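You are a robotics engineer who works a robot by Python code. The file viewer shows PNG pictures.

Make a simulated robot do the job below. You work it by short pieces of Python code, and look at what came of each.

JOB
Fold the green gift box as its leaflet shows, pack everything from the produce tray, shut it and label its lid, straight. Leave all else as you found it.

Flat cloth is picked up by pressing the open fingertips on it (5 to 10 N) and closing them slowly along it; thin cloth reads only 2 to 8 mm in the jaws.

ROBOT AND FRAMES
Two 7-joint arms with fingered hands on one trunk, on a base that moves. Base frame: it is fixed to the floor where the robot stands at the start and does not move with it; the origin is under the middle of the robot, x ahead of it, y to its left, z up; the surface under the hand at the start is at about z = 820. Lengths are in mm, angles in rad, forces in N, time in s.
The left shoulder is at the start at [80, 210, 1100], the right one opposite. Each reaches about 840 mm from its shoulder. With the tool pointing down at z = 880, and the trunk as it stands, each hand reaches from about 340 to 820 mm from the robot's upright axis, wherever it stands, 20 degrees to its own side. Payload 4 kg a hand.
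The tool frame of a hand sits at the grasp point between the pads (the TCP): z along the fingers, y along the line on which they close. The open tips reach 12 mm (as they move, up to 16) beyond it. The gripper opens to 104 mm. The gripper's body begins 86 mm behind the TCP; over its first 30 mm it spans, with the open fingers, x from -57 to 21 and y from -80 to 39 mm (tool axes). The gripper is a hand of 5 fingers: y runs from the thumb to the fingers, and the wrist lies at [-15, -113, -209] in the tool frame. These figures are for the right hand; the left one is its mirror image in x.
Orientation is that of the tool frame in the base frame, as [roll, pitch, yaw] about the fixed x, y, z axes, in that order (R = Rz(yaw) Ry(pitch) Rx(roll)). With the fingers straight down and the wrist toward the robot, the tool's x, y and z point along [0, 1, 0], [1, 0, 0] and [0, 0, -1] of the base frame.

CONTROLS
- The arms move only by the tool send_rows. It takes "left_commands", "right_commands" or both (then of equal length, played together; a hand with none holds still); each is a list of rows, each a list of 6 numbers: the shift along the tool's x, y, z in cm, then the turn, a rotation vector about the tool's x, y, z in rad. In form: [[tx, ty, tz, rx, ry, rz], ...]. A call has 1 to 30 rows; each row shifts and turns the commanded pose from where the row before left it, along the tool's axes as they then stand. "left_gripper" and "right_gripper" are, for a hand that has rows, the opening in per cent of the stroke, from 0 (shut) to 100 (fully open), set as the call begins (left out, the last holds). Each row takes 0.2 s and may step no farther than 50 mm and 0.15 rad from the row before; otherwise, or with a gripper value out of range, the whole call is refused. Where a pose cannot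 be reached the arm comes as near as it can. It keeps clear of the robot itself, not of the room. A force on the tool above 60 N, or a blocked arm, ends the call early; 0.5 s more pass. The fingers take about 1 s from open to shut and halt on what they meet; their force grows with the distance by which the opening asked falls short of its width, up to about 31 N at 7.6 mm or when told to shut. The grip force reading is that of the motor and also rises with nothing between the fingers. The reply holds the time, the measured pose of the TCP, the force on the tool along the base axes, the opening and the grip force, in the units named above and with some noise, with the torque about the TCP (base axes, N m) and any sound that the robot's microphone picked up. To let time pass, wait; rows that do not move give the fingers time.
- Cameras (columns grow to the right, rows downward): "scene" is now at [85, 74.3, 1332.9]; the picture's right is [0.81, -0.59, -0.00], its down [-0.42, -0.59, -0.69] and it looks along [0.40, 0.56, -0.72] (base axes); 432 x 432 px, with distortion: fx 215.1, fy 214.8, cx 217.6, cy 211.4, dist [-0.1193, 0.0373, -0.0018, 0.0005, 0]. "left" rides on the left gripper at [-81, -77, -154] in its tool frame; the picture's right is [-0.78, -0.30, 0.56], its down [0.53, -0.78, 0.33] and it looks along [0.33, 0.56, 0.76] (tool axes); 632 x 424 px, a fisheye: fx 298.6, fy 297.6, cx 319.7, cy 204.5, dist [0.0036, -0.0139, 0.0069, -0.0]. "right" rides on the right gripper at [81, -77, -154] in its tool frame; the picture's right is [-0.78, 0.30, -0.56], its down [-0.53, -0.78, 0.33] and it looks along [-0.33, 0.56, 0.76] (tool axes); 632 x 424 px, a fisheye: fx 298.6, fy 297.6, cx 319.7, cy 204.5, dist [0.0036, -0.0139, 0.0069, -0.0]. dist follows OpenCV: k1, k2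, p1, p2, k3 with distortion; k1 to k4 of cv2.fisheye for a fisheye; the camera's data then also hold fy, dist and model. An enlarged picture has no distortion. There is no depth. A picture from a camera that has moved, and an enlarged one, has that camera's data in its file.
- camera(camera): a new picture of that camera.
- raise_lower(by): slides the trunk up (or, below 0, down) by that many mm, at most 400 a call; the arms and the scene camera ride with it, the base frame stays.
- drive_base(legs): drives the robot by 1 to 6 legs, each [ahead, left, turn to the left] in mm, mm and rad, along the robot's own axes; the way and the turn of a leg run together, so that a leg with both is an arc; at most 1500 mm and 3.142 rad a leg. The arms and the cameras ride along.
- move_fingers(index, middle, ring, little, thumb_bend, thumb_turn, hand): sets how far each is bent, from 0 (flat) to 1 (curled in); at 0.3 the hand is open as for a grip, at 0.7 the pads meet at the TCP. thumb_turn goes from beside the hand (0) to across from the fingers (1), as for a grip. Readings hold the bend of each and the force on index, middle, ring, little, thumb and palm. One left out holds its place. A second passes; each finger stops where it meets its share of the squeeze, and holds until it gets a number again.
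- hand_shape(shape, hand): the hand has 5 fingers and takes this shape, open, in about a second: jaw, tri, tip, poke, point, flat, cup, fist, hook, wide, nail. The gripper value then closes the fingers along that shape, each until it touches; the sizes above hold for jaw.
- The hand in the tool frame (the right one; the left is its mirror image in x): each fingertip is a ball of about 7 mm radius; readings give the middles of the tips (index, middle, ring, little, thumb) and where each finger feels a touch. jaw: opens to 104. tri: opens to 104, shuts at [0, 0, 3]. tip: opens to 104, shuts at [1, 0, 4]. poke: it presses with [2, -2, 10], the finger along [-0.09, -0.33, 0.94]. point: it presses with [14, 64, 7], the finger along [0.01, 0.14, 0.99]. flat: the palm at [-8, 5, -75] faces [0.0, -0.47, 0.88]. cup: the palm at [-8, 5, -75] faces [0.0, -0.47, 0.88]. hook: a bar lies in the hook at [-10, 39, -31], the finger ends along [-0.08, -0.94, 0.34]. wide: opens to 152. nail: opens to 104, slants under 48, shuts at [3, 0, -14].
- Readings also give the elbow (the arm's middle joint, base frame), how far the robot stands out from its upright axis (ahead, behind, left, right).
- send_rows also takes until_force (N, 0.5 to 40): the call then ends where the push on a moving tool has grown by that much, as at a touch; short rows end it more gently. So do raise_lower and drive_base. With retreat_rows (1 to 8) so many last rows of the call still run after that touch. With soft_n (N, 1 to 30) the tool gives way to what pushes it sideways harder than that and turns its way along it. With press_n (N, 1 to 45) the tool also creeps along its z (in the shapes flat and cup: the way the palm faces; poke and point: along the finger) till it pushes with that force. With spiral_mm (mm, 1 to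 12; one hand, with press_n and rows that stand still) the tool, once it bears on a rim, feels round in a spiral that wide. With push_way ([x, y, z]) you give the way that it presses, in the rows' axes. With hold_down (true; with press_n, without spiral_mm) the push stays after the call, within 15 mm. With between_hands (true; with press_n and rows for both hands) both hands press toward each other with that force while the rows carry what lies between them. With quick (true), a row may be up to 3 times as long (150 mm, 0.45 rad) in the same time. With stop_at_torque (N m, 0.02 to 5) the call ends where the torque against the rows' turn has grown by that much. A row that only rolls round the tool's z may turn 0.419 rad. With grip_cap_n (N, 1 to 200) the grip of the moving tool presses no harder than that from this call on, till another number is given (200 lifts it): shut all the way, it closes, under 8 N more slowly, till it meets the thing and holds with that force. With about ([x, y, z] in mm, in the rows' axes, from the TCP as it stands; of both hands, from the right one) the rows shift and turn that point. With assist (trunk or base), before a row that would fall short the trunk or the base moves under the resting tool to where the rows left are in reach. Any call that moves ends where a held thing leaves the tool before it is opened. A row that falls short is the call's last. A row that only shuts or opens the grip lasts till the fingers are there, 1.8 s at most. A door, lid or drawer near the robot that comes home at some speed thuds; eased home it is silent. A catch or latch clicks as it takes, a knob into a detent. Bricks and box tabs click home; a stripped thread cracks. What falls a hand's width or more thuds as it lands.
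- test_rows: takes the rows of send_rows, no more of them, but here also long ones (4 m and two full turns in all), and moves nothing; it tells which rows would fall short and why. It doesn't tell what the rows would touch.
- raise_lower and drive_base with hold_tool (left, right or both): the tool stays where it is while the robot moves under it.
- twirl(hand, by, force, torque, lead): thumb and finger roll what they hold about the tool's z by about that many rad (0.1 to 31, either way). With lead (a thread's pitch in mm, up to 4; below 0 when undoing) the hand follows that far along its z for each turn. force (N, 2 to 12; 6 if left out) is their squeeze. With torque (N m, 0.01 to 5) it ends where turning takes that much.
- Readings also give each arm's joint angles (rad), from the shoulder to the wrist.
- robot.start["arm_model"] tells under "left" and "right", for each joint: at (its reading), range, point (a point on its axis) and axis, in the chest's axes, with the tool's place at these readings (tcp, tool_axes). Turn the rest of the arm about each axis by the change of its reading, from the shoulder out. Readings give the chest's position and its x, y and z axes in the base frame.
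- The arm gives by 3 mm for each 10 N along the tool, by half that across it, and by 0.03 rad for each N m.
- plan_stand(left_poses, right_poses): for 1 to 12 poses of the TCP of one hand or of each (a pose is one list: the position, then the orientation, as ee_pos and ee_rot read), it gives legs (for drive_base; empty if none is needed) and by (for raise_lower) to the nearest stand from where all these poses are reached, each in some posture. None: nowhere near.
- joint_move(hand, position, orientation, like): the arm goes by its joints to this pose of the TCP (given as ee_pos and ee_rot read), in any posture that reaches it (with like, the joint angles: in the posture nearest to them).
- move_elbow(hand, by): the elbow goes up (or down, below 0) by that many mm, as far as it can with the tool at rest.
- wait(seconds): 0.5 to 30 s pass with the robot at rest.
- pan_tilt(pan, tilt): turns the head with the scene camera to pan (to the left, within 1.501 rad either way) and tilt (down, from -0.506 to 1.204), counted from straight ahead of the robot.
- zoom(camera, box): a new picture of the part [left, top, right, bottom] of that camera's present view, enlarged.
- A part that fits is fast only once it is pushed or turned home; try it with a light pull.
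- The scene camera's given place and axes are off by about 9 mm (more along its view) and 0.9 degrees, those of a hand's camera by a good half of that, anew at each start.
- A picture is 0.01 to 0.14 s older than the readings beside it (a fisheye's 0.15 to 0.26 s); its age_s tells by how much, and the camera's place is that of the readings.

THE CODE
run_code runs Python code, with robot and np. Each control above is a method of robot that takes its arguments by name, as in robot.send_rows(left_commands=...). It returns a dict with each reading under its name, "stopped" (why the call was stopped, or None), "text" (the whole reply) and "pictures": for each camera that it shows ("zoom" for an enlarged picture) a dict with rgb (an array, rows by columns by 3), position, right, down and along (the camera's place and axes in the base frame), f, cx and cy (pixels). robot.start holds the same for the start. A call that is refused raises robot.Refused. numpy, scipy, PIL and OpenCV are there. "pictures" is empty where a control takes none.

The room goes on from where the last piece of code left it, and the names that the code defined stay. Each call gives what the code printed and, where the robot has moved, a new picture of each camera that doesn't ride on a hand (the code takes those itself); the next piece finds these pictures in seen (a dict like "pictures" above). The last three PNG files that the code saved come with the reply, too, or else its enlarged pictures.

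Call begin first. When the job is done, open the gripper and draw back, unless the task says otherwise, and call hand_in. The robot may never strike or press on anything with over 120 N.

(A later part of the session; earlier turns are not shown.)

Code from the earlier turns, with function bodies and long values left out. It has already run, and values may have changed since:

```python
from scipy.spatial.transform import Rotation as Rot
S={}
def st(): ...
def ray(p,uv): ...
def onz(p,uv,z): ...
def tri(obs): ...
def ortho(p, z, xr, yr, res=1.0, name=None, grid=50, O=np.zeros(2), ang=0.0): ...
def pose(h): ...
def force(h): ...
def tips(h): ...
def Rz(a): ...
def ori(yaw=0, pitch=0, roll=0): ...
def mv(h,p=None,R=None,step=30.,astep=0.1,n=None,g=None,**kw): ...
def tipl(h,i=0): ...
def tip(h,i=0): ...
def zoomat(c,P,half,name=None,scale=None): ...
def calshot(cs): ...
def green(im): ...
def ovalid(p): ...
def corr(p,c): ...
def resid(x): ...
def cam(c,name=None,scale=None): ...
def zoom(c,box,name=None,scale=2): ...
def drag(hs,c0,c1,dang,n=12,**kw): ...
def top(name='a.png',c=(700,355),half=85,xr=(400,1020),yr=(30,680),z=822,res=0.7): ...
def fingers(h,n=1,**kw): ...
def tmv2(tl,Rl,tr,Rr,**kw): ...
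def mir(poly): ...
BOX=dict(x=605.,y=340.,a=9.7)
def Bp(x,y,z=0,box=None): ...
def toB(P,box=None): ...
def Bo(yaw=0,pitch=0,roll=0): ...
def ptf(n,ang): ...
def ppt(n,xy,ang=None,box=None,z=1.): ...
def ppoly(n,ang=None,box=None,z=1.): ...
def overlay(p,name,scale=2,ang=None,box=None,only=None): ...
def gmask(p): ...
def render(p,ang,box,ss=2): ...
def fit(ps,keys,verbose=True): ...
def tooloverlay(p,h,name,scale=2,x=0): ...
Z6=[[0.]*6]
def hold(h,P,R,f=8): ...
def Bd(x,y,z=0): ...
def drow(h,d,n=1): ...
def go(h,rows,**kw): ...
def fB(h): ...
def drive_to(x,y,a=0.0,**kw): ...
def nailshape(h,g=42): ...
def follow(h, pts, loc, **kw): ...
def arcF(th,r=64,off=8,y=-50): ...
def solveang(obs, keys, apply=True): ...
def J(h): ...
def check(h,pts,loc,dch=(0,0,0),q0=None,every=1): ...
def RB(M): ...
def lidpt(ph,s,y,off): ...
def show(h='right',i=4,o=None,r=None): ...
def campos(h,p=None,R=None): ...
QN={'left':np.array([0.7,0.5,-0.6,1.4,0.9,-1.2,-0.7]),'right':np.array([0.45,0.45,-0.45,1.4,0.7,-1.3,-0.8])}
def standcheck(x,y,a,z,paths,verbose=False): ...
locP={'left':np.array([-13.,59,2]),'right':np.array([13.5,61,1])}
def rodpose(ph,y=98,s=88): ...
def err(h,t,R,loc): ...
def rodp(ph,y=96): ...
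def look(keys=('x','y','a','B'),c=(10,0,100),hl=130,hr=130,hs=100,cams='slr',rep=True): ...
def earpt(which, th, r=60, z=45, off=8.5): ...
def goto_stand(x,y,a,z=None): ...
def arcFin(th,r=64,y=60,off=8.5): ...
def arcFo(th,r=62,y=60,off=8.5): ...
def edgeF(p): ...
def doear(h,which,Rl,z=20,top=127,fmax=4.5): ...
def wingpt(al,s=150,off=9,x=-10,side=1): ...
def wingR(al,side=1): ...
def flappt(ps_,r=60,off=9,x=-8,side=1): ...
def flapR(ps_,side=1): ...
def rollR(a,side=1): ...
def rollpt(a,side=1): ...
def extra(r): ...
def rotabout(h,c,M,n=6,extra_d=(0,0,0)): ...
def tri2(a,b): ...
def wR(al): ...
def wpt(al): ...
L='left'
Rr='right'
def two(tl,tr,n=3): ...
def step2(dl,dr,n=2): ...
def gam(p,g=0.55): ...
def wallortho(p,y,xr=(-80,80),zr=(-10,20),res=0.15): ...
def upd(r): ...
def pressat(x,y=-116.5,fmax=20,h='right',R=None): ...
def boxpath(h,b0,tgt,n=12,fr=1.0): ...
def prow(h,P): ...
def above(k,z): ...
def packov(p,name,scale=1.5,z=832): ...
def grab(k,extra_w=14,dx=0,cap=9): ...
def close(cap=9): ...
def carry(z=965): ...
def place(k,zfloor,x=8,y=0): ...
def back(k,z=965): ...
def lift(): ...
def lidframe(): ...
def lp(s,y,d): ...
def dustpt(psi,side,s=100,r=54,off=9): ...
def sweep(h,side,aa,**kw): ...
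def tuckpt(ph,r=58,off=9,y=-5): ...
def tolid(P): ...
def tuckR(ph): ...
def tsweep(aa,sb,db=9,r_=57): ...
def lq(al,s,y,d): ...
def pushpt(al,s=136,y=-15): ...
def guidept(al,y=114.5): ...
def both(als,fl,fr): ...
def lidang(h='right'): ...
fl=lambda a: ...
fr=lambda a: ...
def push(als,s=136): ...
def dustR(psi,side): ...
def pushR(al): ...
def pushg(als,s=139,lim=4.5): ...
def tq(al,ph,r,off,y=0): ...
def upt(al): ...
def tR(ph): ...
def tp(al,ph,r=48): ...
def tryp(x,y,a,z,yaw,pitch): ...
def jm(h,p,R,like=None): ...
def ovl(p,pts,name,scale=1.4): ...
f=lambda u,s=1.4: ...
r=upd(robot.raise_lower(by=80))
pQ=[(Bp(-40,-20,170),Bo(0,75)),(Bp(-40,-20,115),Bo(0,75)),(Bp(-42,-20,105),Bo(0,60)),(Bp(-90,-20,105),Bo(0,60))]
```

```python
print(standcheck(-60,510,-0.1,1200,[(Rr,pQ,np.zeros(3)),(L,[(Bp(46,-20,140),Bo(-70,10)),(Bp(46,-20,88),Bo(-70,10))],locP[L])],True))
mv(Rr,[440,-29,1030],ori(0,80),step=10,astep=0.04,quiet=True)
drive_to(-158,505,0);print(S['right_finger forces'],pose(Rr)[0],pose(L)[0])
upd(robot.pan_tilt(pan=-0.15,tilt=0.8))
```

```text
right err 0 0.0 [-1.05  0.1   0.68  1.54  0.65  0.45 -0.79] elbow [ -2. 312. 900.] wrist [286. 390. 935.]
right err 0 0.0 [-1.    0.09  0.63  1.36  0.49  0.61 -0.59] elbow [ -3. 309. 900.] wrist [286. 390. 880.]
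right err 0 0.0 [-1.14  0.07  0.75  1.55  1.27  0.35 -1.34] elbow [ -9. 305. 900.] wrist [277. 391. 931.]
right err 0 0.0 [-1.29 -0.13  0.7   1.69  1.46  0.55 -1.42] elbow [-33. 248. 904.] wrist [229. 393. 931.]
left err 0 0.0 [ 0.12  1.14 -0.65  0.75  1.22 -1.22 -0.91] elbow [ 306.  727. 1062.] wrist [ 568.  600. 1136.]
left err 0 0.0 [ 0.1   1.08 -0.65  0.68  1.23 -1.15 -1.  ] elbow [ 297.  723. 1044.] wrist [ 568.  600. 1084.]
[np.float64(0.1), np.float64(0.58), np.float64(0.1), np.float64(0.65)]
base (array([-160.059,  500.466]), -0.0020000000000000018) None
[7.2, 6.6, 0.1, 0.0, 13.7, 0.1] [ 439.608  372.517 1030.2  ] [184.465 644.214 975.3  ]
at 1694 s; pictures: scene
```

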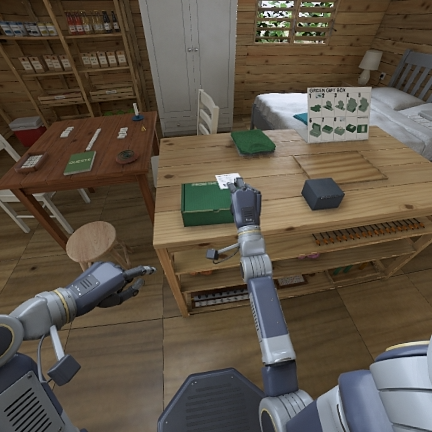

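```python
drive_to(-50,510,-0.1);print(S['right_finger forces'],pose(Rr)[0],pose(L)[0])
mv(Rr,Bp(-110,-20,210),Bo(0,78),step=12,astep=0.04);J(Rr)
follow(L,[([380,600,1030],Bo(-50,15)),(Bp(30,110,210),Bo(-70,10))],locP[L],step=30);J(L)
upd(robot.pan_tilt(pan=-0.1,tilt=0.75))
ps=look(keys=('x','y','a'),c=(0,0,70),hs=55,cams='s');print(BOX)
```

```text
base (array([-47.048, 516.268]), -0.09599999999999997) None
[7.3, 6.4, 0.1, 0.0, 13.8, 0.0] [ 533.509  323.923 1031.3  ] [309.269 618.393 974.8  ]
right pos [ 451.1  398.3 1029.5] z [ 0.98 -0.05 -0.21] y [ 0.21 -0.01  0.98] F [ 0.2  0.3 -0.9] w 0.0 ff [6.9, 6.2, 0.0, 0.0, 13.3, 0.1]
  >> right joints allow a turn about the tool's z of: [1.222, -2.094]
right q [-1.86  0.85  2.13  1.85 -1.2   0.72  0.53] elbow [ -49.  520. 1009.]
left pos [ 590.2  585.1 1021.4] z [ 0.05 -0.16 -0.99] y [ 0.3  -0.94  0.17] F [-0.7  0.6  0.4] w 96.4 ff [0.0, 0.1, 0.0, 0.0, 0.1, 0.1]
  >> left joints allow a turn about the tool's z of: [0.873, -3.316]
left q [ 0.28  1.1  -0.31  1.02  1.05 -1.64 -0.92] elbow [ 305.  769. 1046.]
{'x': 559.1, 'y': 412.8, 'a': -2.4} {}
{'x': np.float64(559.0750867596661), 'y': np.float64(412.7681122695614), 'a': np.float64(-2.432785762034298)}
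at 1703 s; pictures: scene, a.png
```

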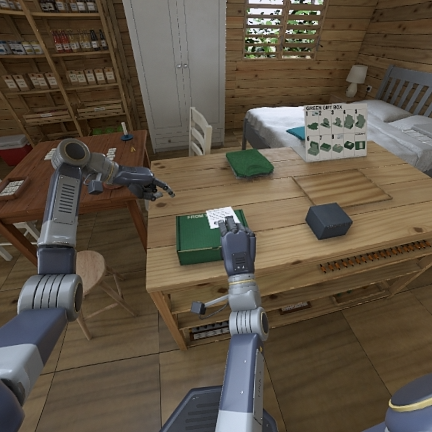

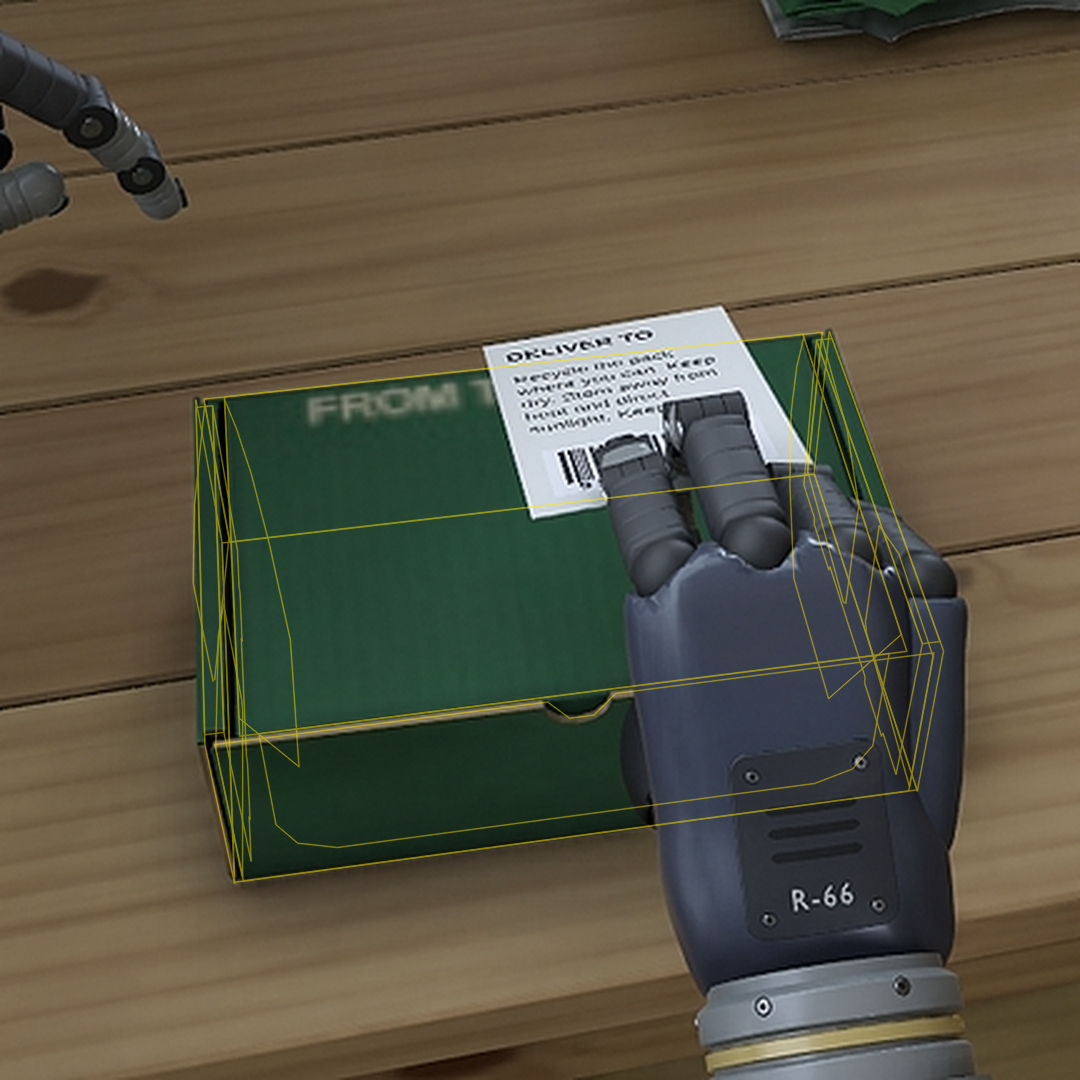

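```python
mv(Rr,Bp(-45,-20,200),Bo(0,78),step=12,astep=0.04);J(Rr)
r=upd(robot.move_elbow(hand=Rr,by=-60));J(Rr);print(r['stopped'],toB(pose(Rr)[0]),S['right_finger forces'])
```

```text
right pos [ 511.3  394.5 1019.8] z [ 0.98 -0.04 -0.21] y [ 0.21 -0.01  0.98] F [-0.4 -0.1 -0.7] w 0.0 ff [6.6, 6.7, 0.1, 0.0, 13.1, 0.0]
  >> right joints allow a turn about the tool's z of: [1.396, -2.094]
right q [-1.58  0.82  1.93  1.66 -1.28  0.73  0.56] elbow [ 13. 519. 996.]
right q [-1.7   0.54  1.76  1.66 -0.82  0.48  0.32] elbow [-11. 453. 943.]
None [-45.846 -19.938 200.4  ] [6.5, 6.5, 0.0, 0.0, 13.1, 0.0]
at 1705 s; pictures: scene
```

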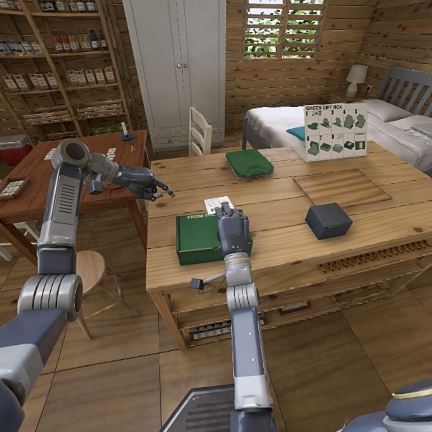

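```python
r=upd(robot.move_elbow(hand=Rr,by=-35));J(Rr)
mv(Rr,Bp(-42,-20,165),Bo(0,78),step=10,astep=0.04);J(Rr)
st()
p0,R0_=pose(Rr);C=p0+R0_@np.array([0,-4,48])
pr=zoomat('right',C,75,'a.png');pl=zoomat('left',C,90,'b.png');ps_=zoomat('scene',C,36,'c.png')
PH=(p0,R0_)
```

```text
right q [-1.77  0.29  1.59  1.66 -0.06  0.36 -0.25] elbow [-17. 380. 913.]
right pos [514.7 394.1 983.9] z [ 0.98 -0.04 -0.21] y [ 0.21 -0.01  0.98] F [-0.8  0.3  0.2] w 0.0 ff [6.8, 7.1, 0.0, 0.0, 13.7, 0.0]
  >> right joints allow a turn about the tool's z of: [2.269, -0.524]
right q [-1.78  0.26  1.62  1.55 -0.05  0.48 -0.24] elbow [-16. 370. 908.]
at 1709 s; pictures: scene, a.png, b.png, c.png
```

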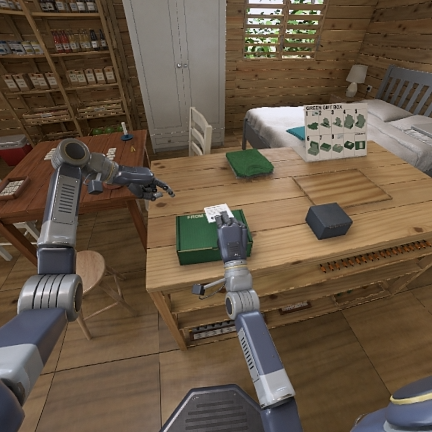

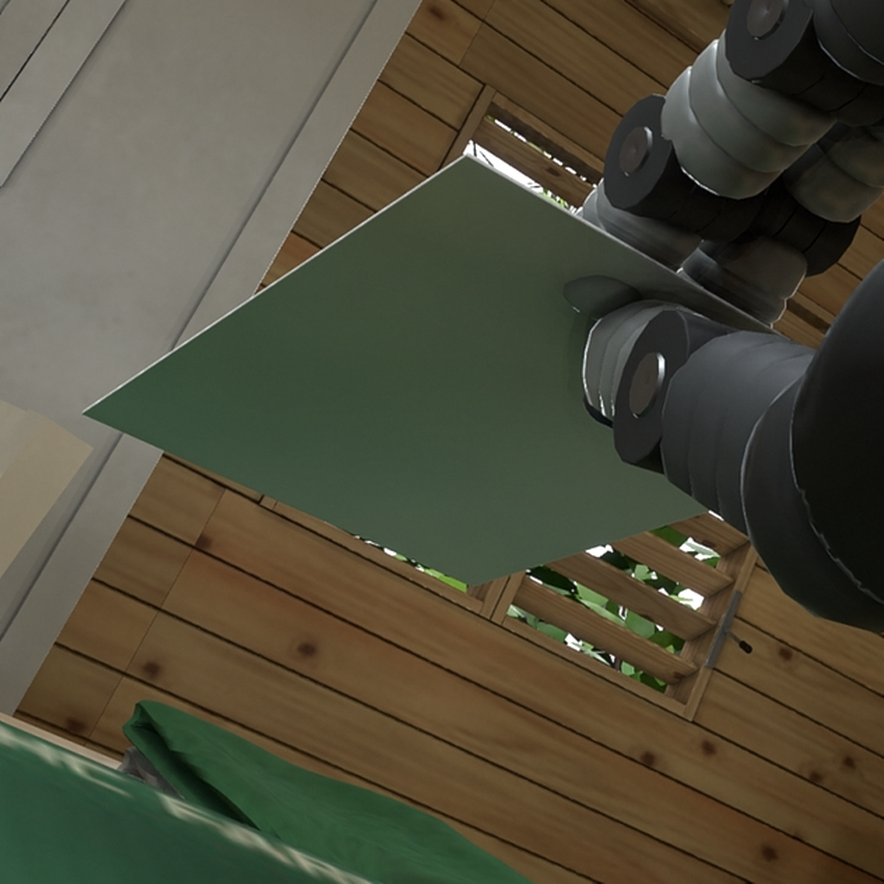

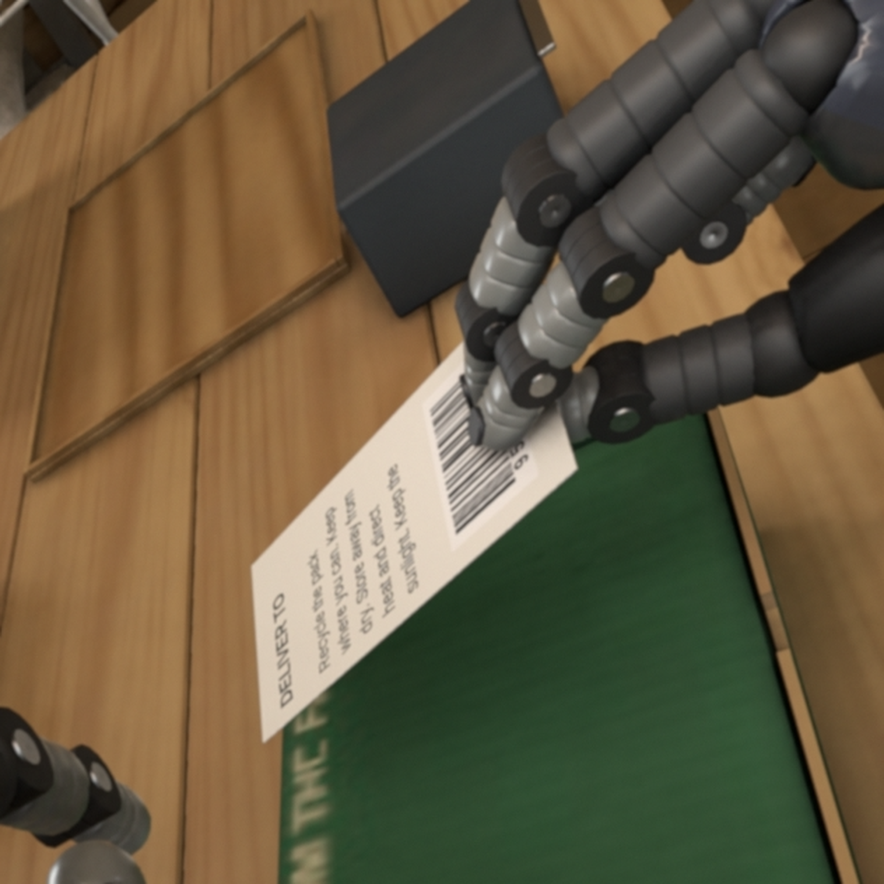

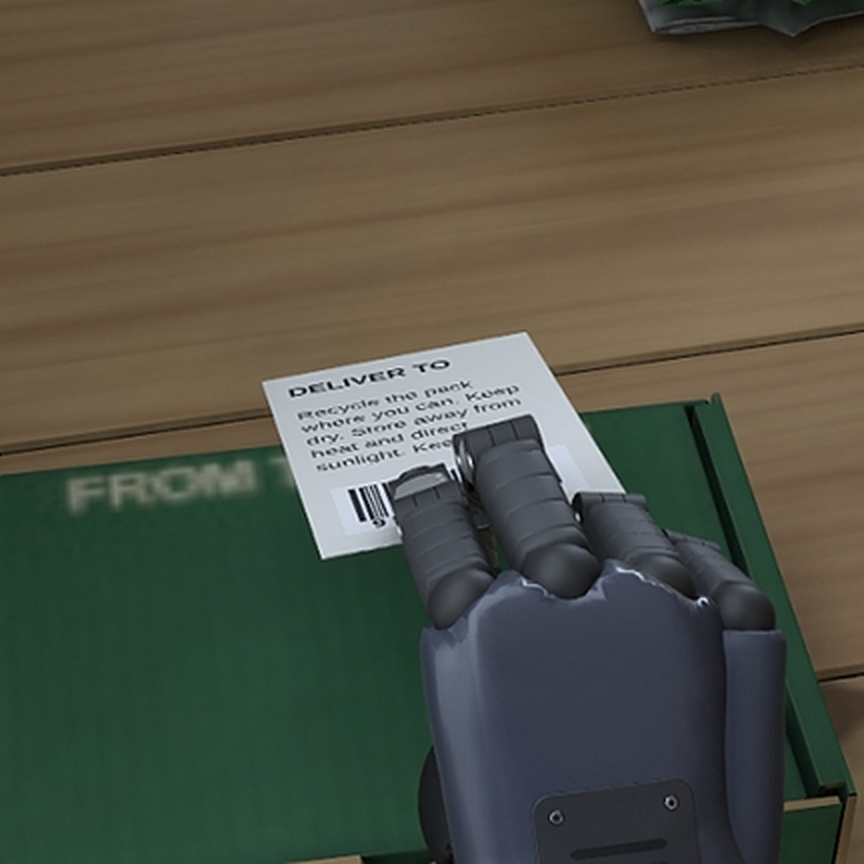

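```python
from scipy.optimize import least_squares
LM=np.array([[57.5,38.2,0],[57.5,-38.2,0],[-57.5,-38.2,0],[-57.5,38.2,0]]) # FL FR NR NL
def labfit(obs,x0=None):
    def pts(v): return np.array([Bp(*q) for q in (LM@Rot.from_euler('ZYX',v[3:],degrees=True).as_matrix().T+v[:3])])
    def res(v):
        P=pts(v);o=[]
        for p,i,uv in obs:
            d=ray(p,uv)[0];w=P[i]-p['position'];o+=list(w-d*(w@d))
        return o
    s=least_squares(res,x0 if x0 is not None else [0,-20,150,0,15,0]);print('label c',s.x[:3].round(1),'yaw,pitch,roll',s.x[3:].round(2),'rms',np.sqrt(np.mean(s.fun**2)).round(2));return s.x,pts(s.x)
f=lambda u,s=1.4:(np.array(u,float)/s-0.5)
oR=[(pr,0,f((83,412))),(pr,1,f((472,587))),(pr,3,f((464,154)))]
oL=[(pl,0,f((264,742))),(pl,1,f((251,566))),(pl,3,f((577,467)))]
oS=[(ps_,0,f((262,382),2)),(ps_,1,f((525,332),2)),(ps_,3,f((322,558),2))]
for o in (oR+oL,oR+oS,oL+oS,oR+oL+oS): v,P=labfit(o)
print(np.array([toB(x) for x in P]).round(1));Lloc=(P-PH[0])@PH[1];print(Lloc.round(1))
for k in range(3): print(tri([(o[k][0],o[k][2]) for o in (oR,oL,oS)]))
```

```text
label c [  3.8 -22.6 147.5] yaw,pitch,roll [ 2.25 20.41 -3.01] rms 0.53
label c [  3.1 -20.5 146.9] yaw,pitch,roll [ 2.13 20.09 -2.95] rms 0.84
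label c [  1.7 -19.3 150.3] yaw,pitch,roll [ 2.33 20.27 -3.31] rms 0.58
label c [  3.  -20.9 147.8] yaw,pitch,roll [ 2.25 20.23 -3.1 ] rms 0.95
[[ 54.7  19.3 126. ]
 [ 59.2 -56.9 129.9]
 [-48.7 -61.2 169.6]
 [-53.1  15.  165.8]]
[[ 39.7 -16.7 104.1]
 [-36.5 -12.1 107.5]
 [-40.6   4.3  -6.2]
 [ 35.6  -0.3  -9.6]]
(array([614.378, 429.743, 946.107]), [1.2105580851109077, 1.4731888834410274, 1.6939119438500936])
(array([616.402, 352.95 , 949.537]), [1.8103169919410806, 1.4504407230503087, 2.1256914738949626])
(array([506.478, 430.215, 985.876]), [1.175760540395743, 1.6246940725847365, 1.7720861810148456])
at 1709 s; pictures: none, as the robot has not moved
```

```python
Rl=Rz(BOX['a'])@Rot.from_euler('ZYX',v[3:],degrees=True).as_matrix()
Rrel=Rl.T@PH[1]   # hand in label frame
locE=Lloc[:2].mean(0)
def RH(inc,yaw=0,roll=0): return Rz(BOX['a'])@Rot.from_euler('ZYX',[yaw,inc,roll],degrees=True).as_matrix()@Rrel
follow(Rr,[(Bp(56.5,-20,110),RH(19))],locE,step=8,quiet=True);J(Rr)
follow(Rr,[(Bp(56.5,-20,87),RH(19))],locE,step=5,until_force=2);J(Rr)
st();p0,R0_=pose(Rr);Pl=p0+Lloc@R0_.T;print(np.array([toB(x) for x in Pl]).round(1),toB(tips(Rr)[4]))
C=Pl.mean(0)
pr=zoomat('right',C,85);pl=zoomat('left',C,90);ps_=zoomat('scene',C,45)
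TG=np.array([Bp(56.5,18.2,78.5),Bp(56.5,-58.2,78.5),Bp(-58.5,-58.2,75.5),Bp(-58.5,18.2,75.5)])
ovl(pr,np.r_[Pl,TG],'a.png');ovl(pl,np.r_[Pl,TG],'b.png');ovl(ps_,np.r_[Pl,TG],'c.png',2)
```

```text
right q [-1.74  0.33  1.61  1.44 -0.04  0.62 -0.27] elbow [-14. 392. 914.]
right pos [513.2 397.8 941.6] z [ 0.98 -0.09 -0.19] y [ 0.18 -0.07  0.98] F [-0.2 -0.8  0.7] w 0.0 ff [6.2, 7.3, 0.0, 0.0, 13.5, 0.1]
  >> right joints allow a turn about the tool's z of: [2.443, -1.222]
right q [-1.72  0.32  1.6   1.36 -0.04  0.7  -0.26] elbow [-14. 392. 914.]
[[ 56.3  18.5  87.6]
 [ 55.9 -57.9  87.6]
 [-52.8 -57.3 125. ]
 [-52.4  19.1 125. ]] [-44.606 -17.358 115.772]
at 1711 s; pictures: scene, a.png, b.png, c.png
```

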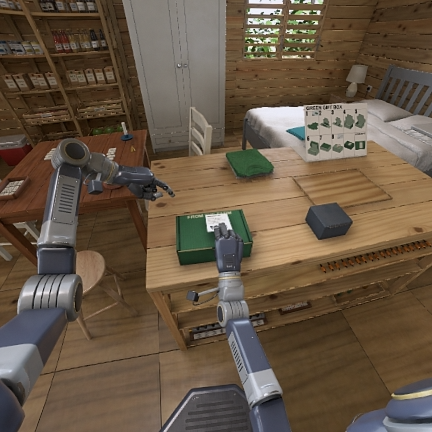

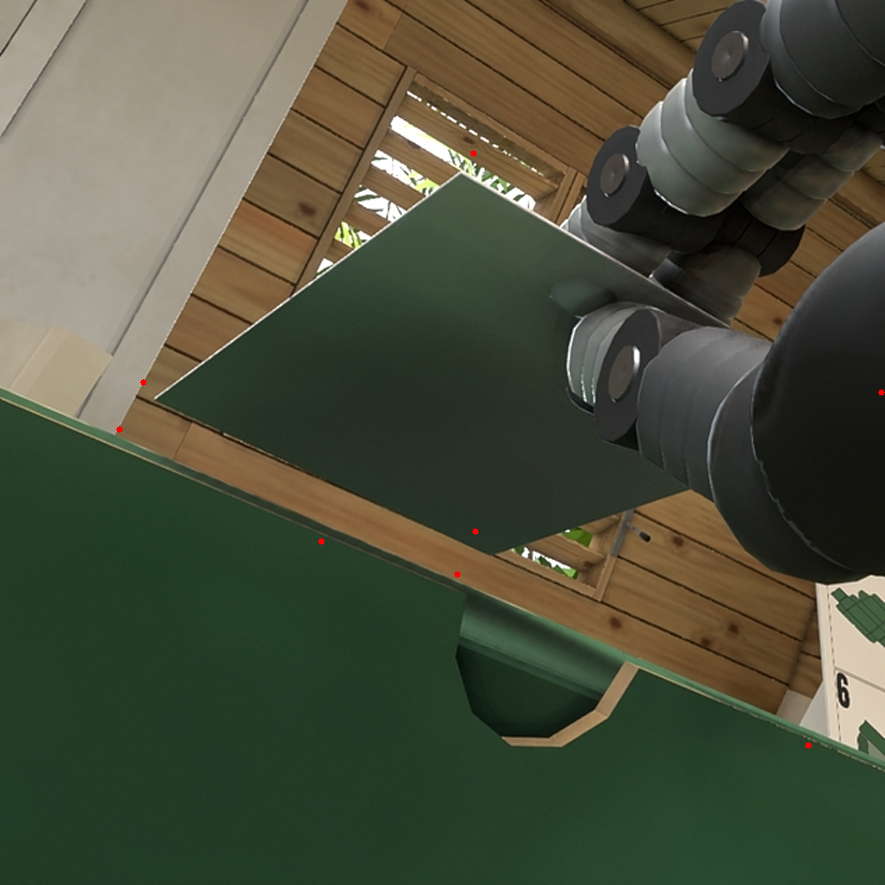

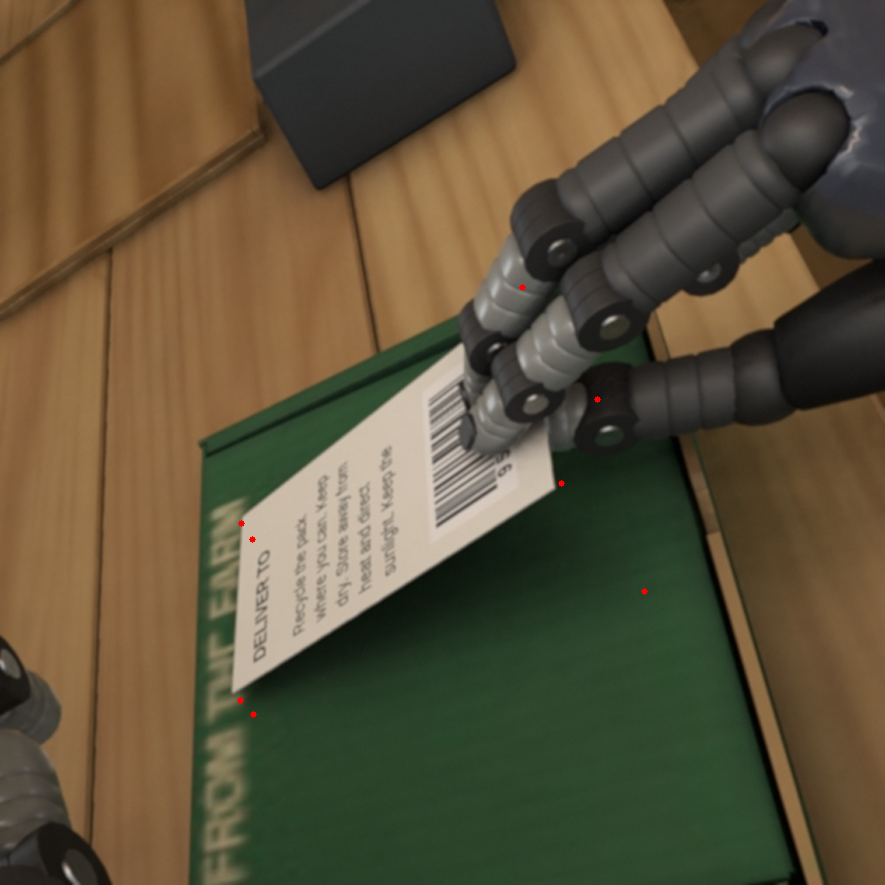

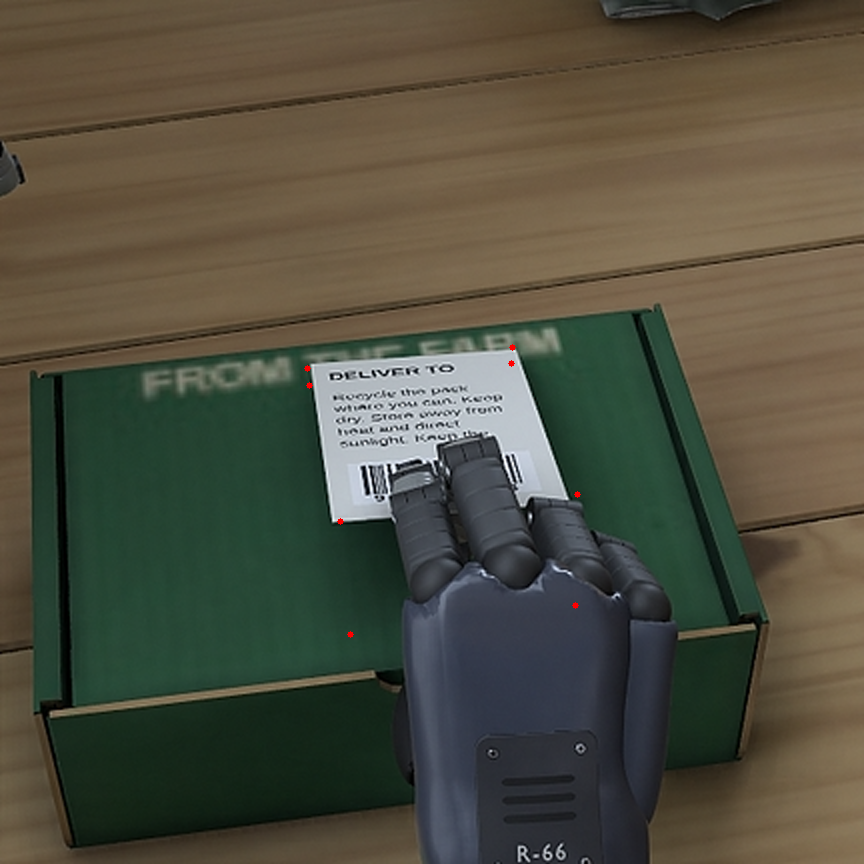

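```python
oR=[(pr,0,f((155,398))),(pr,1,f((494,555))),(pr,3,f((461,172)))]
oL=[(pl,0,f((232,692))),(pl,1,f((241,518))),(pl,3,f((556,489)))]
oS=[(ps_,0,f((310,365),2)),(ps_,1,f((516,349),2)),(ps_,3,f((332,521),2))]
for o in (oR+oL,oR+oS,oL+oS,oR+oL+oS): v,P=labfit(o)
print(np.array([toB(x) for x in P]).round(1));print(((P-p0)@R0_).round(1));print(S['right_fingertips'],S['right_touch'])
st();pr2=zoomat('right',C,85);ovl(pr2,np.r_[P,TG],'a.png');print(S['right_fingertips'],S['right_touch'])
```

```text
label c [  3.2 -22.4 104. ] yaw,pitch,roll [-2.31 18.3   0.9 ] rms 0.54
label c [  2.4 -20.2 104.1] yaw,pitch,roll [-2.52 18.46  0.71] rms 1.02
label c [  1.4 -18.8 107.2] yaw,pitch,roll [-2.16 18.35  0.64] rms 0.49
label c [  2.6 -20.6 104.6] yaw,pitch,roll [-2.33 18.35  0.73] rms 0.99
[[ 58.8  15.3  87. ]
 [ 55.4 -61.   86. ]
 [-53.6 -56.6 122.2]
 [-50.2  19.8 123.2]]
[[ 36.6 -16.6 106.9]
 [-39.7 -13.5 107.5]
 [-40.    1.4  -6.5]
 [ 36.3  -1.8  -7.1]]
[[8.1, 4.4, 3.6], [-6.4, 4.4, 3.1], [-24.5, -5.1, -66.3], [-37.0, -4.9, -71.6], [-0.7, -5.7, 1.6]] [[8.5, -1.0, 3.8], [-6.7, -0.7, 2.6], None, None, [-0.1, -0.9, 3.0]]
[[8.1, 4.4, 3.6], [-6.4, 4.4, 3.1], [-24.5, -5.1, -66.3], [-37.0, -4.9, -71.6], [-0.7, -5.7, 1.6]] [[8.0, -0.8, 3.1], [-7.1, -0.7, 3.4], None, None, [-0.8, -0.9, 3.4]]
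at 1712 s; pictures: scene, a.png
```

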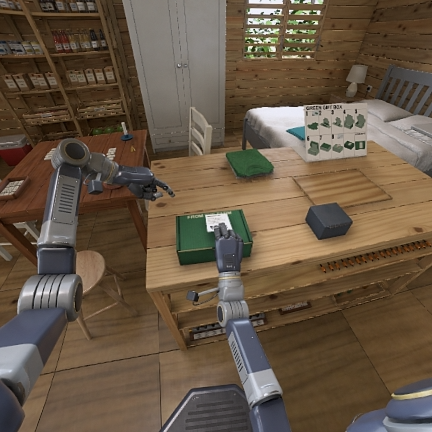

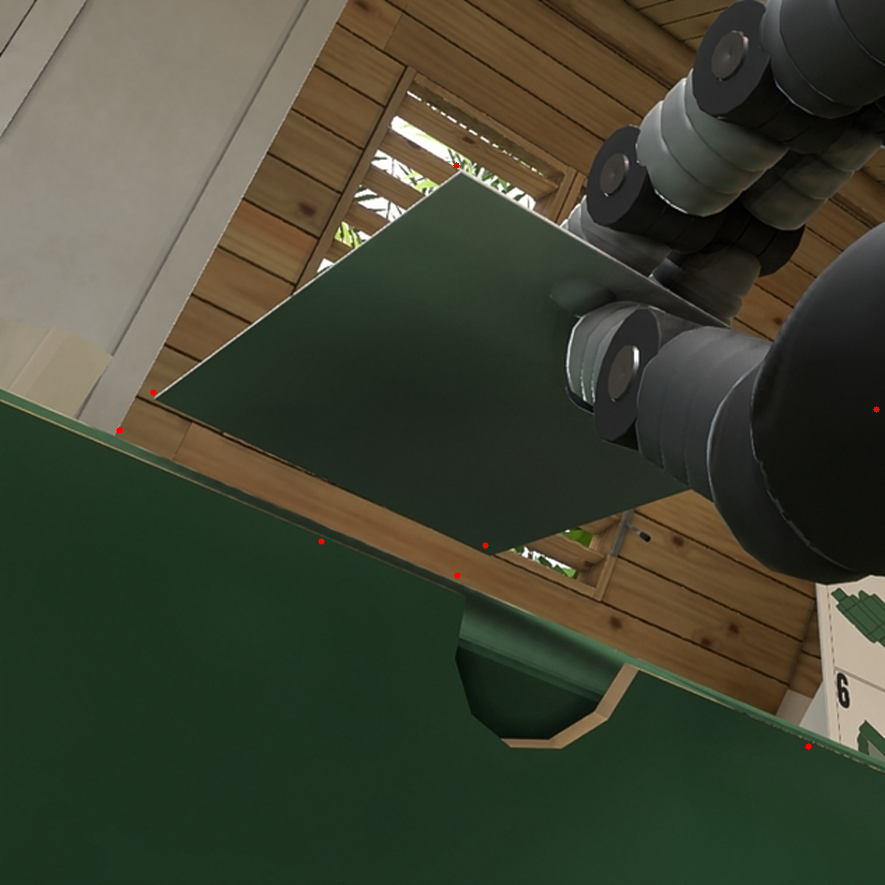

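```python
def upd_lab(v,P):
    global Rrel,locE,Lloc
    p0,R0_=pose(Rr);Rl=Rz(BOX['a'])@Rot.from_euler('ZYX',v[3:],degrees=True).as_matrix()
    Rrel=Rl.T@R0_;Lloc=(P-p0)@R0_;locE=Lloc[:2].mean(0)
upd_lab(v,P)
follow(Rr,[(Bp(56,-20,83),RH(18.5))],locE,step=3,quiet=True)
follow(Rr,[(Bp(56,-20,78.5),RH(18.5))],locE,step=2,until_force=1.5)
def shots():
    global pr,pl,ps_,Pl
    st();p0,R0_=pose(Rr);Pl=p0+Lloc@R0_.T;print(np.array([toB(x) for x in Pl]).round(1),toB(tips(Rr)[4]),force(Rr).round(1),S['right_finger forces'])
    C=Pl.mean(0)
    pr=zoomat('right',C,85);pl=zoomat('left',C,90);ps_=zoomat('scene',C,45)
    ovl(pr,np.r_[Pl,TG],'a.png');ovl(pl,np.r_[Pl,TG],'b.png');ovl(ps_,np.r_[Pl,TG],'c.png',2)
shots()
```

```text
right pos [510.5 396.8 933.3] z [ 0.98 -0.05 -0.19] y [ 0.19 -0.05  0.98] F [-0.4 -0.3  0.8] w 0.0 ff [6.2, 7.2, 0.0, 0.0, 13.3, 0.1]
  >> right joints allow a turn about the tool's z of: [2.443, -1.222]
[[ 54.7  18.   77.8]
 [ 54.3 -58.4  77.8]
 [-54.7 -57.9 114.3]
 [-54.3  18.5 114.4]] [-46.535 -16.537 107.416] [ 0.4 -0.4  0.4] [6.3, 7.0, 0.1, 0.0, 13.3, 0.0]
at 1714 s; pictures: scene, a.png, b.png, c.png
```

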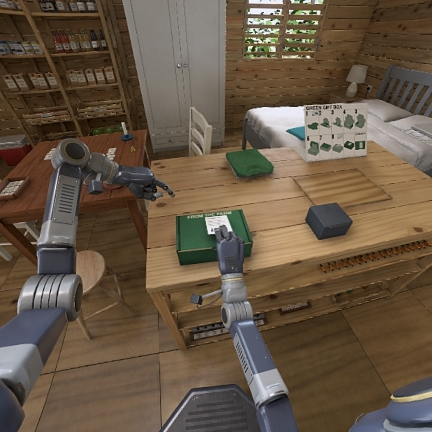

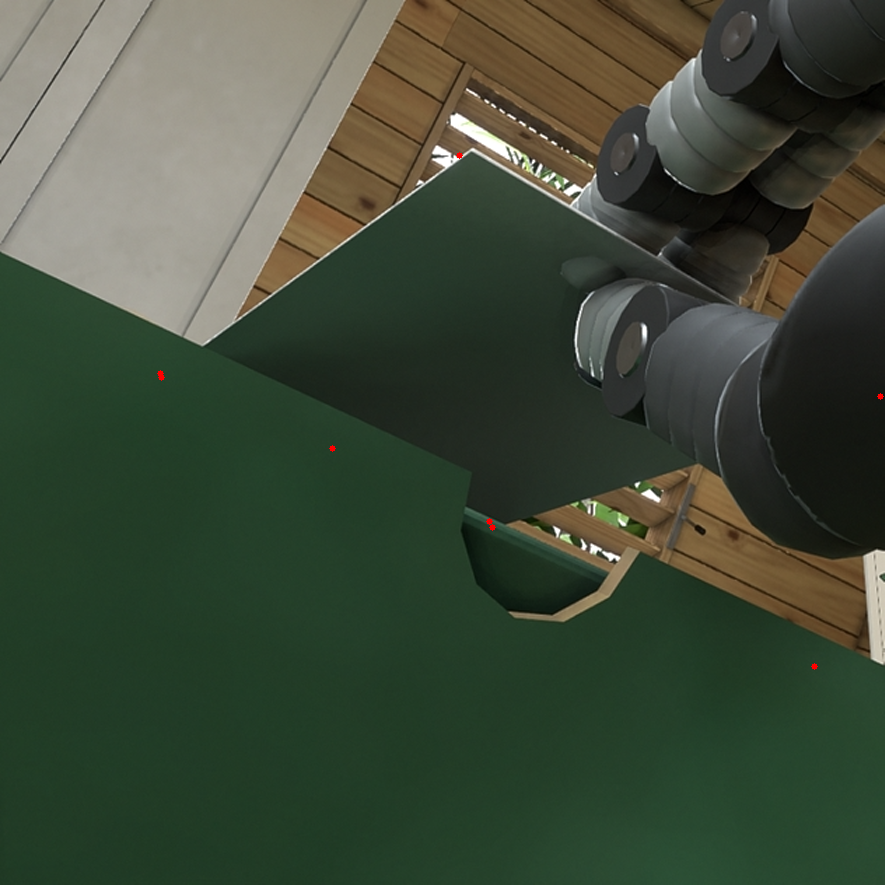

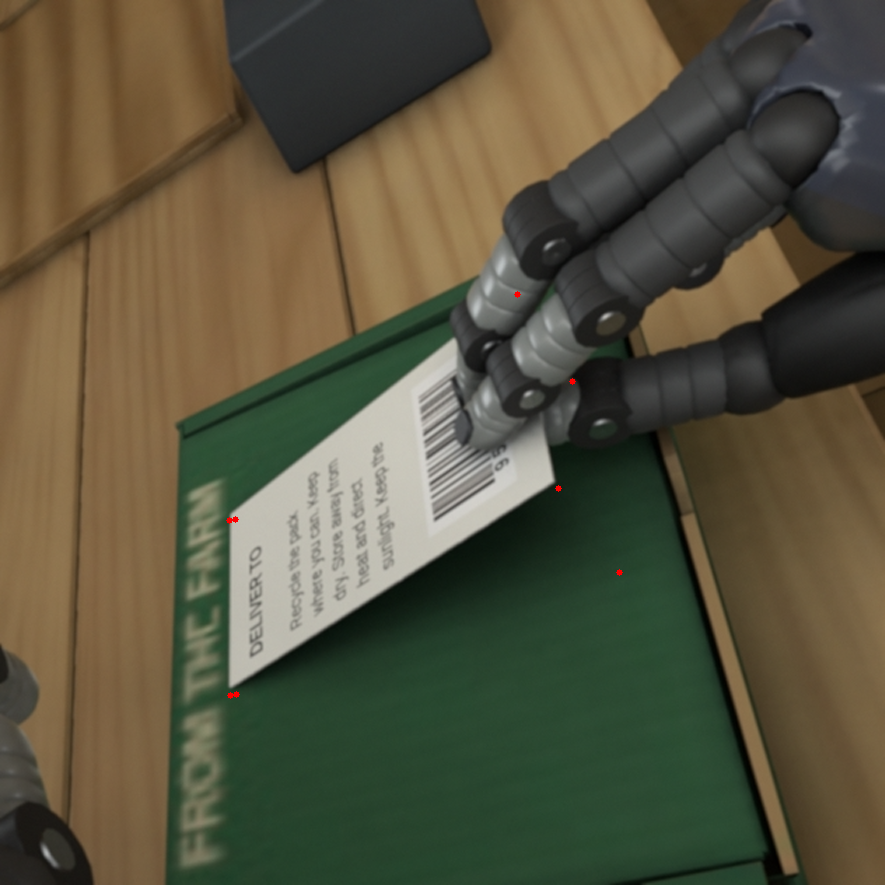

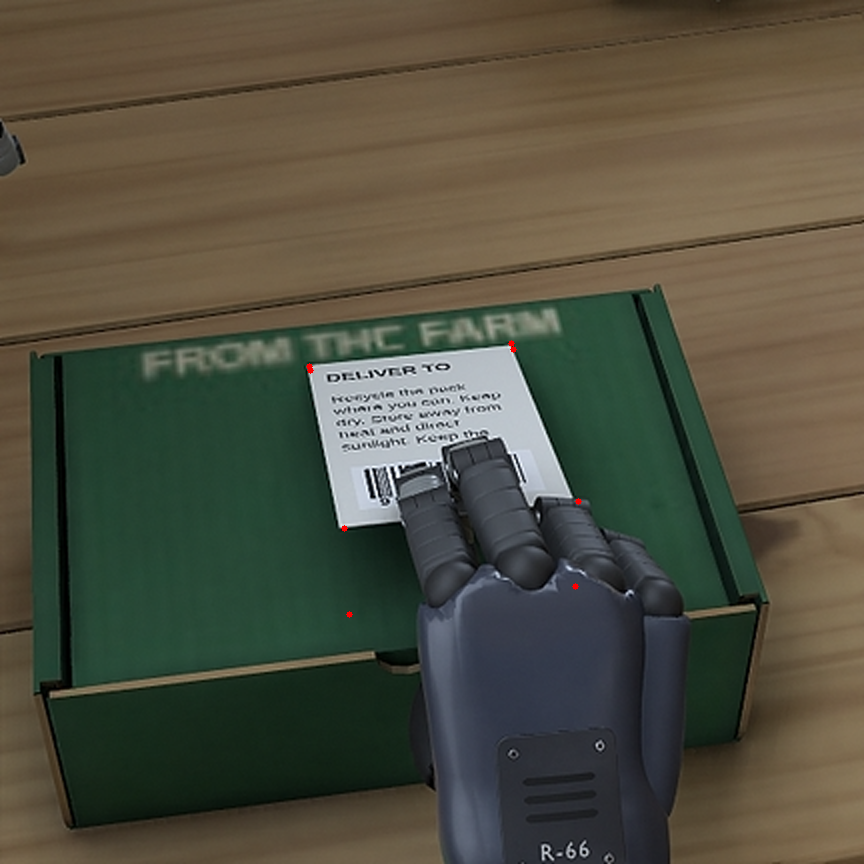

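```python
def ang2(p,a,b,z,s):
    A=toB(onz(p,f(a,s),820+z)[0]);B_=toB(onz(p,f(b,s),820+z)[0]);d=B_-A
    return A[:2].round(1),B_[:2].round(1),round(float(np.degrees(np.arctan2(d[0],-d[1]))),2)
print('L label',ang2(pl,(230,688),(230,515),78.5,1.4),'back',ang2(pl,(166,880),(181,438),79,1.4))
print('S label',ang2(ps_,(307,365),(511,345),78.5,2),'back',ang2(ps_,(62,357),(634,294),79,2),'front',ang2(ps_,(52,692),(755,604),79,2))
o=np.array([BOX['x'],BOX['y']]);an=np.radians(BOX['a'])
ortho(ps_,898.5,(-95,95),(-125,125),0.25,'a.png',grid=20,O=o,ang=an);ortho(pl,898.5,(-95,95),(-125,125),0.25,'b.png',grid=20,O=o,ang=an);
```

```text
L label (array([56.8, 15.1]), array([ 56.2, -60.9]), -0.41) back (array([78.6, 78.9]), array([  77. , -112.7]), -0.49)
S label (array([57.4, 19. ]), array([ 56. , -57.8]), -1.02) back (array([ 75.3, 108.6]), array([  75.8, -109.7]), 0.12) front (array([-77., 116.]), array([ -77.7, -114.5]), -0.17)
at 1714 s; pictures: a.png, b.png
```

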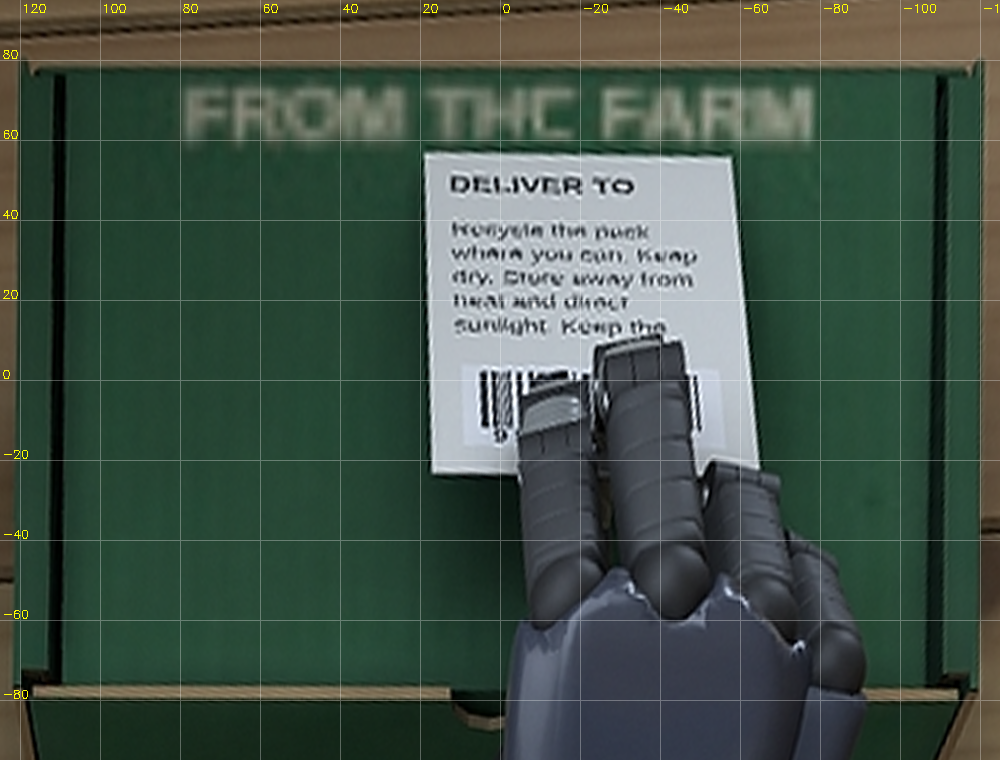

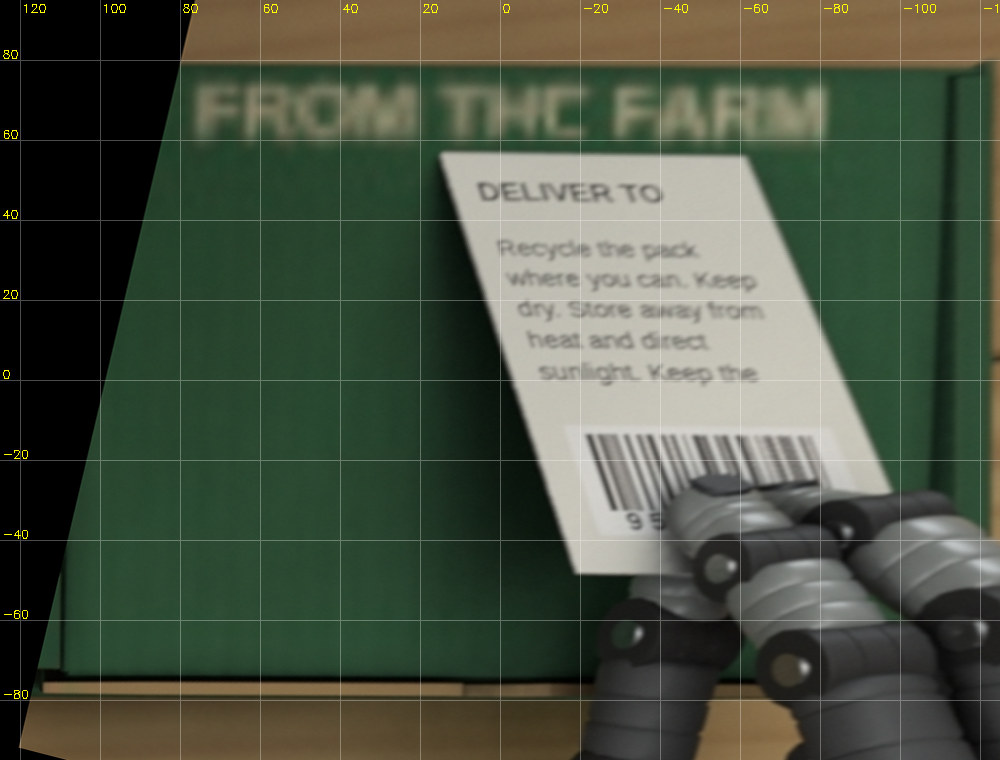

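```python
follow(Rr,[(Bp(55.5,-20,76.5),RH(18.5,0.4))],locE,step=1.5,quiet=True)
print(locP[L],tipl(L))
RL=Bo(-72,5)
follow(L,[(Bp(47,20,150),RL),(Bp(47,-20,125),RL)],tipl(L),step=20,quiet=True);J(L)
follow(L,[(Bp(47,-20,97),RL)],tipl(L),step=7,until_force=2,quiet=True);J(L)
st();print(toB(tips(L)).round(1),force(L).round(1))
C=Bp(30,-20,90)
pl=zoomat('left',C,110,'b.png');ps_=zoomat('scene',C,45,'c.png')
```

```text
[-14.1  63.3   0.8] [-14.   61.7  -1.1]
left q [ 0.01  1.11 -0.43  0.76  0.96 -1.35 -0.9 ] elbow [ 313.  697. 1046.]
left q [ 0.    1.08 -0.42  0.71  0.97 -1.3  -0.96] elbow [ 309.  696. 1040.]
[[ 47.  -18.6  97.9]
 [ 47.6  58.7 146.8]
 [ 60.   66.3 152. ]
 [ 71.5  71.4 157.5]
 [ 32.8  11.1 121.2]] [-0.8  0.5 -0.4]
at 1720 s; pictures: scene, b.png, c.png
```

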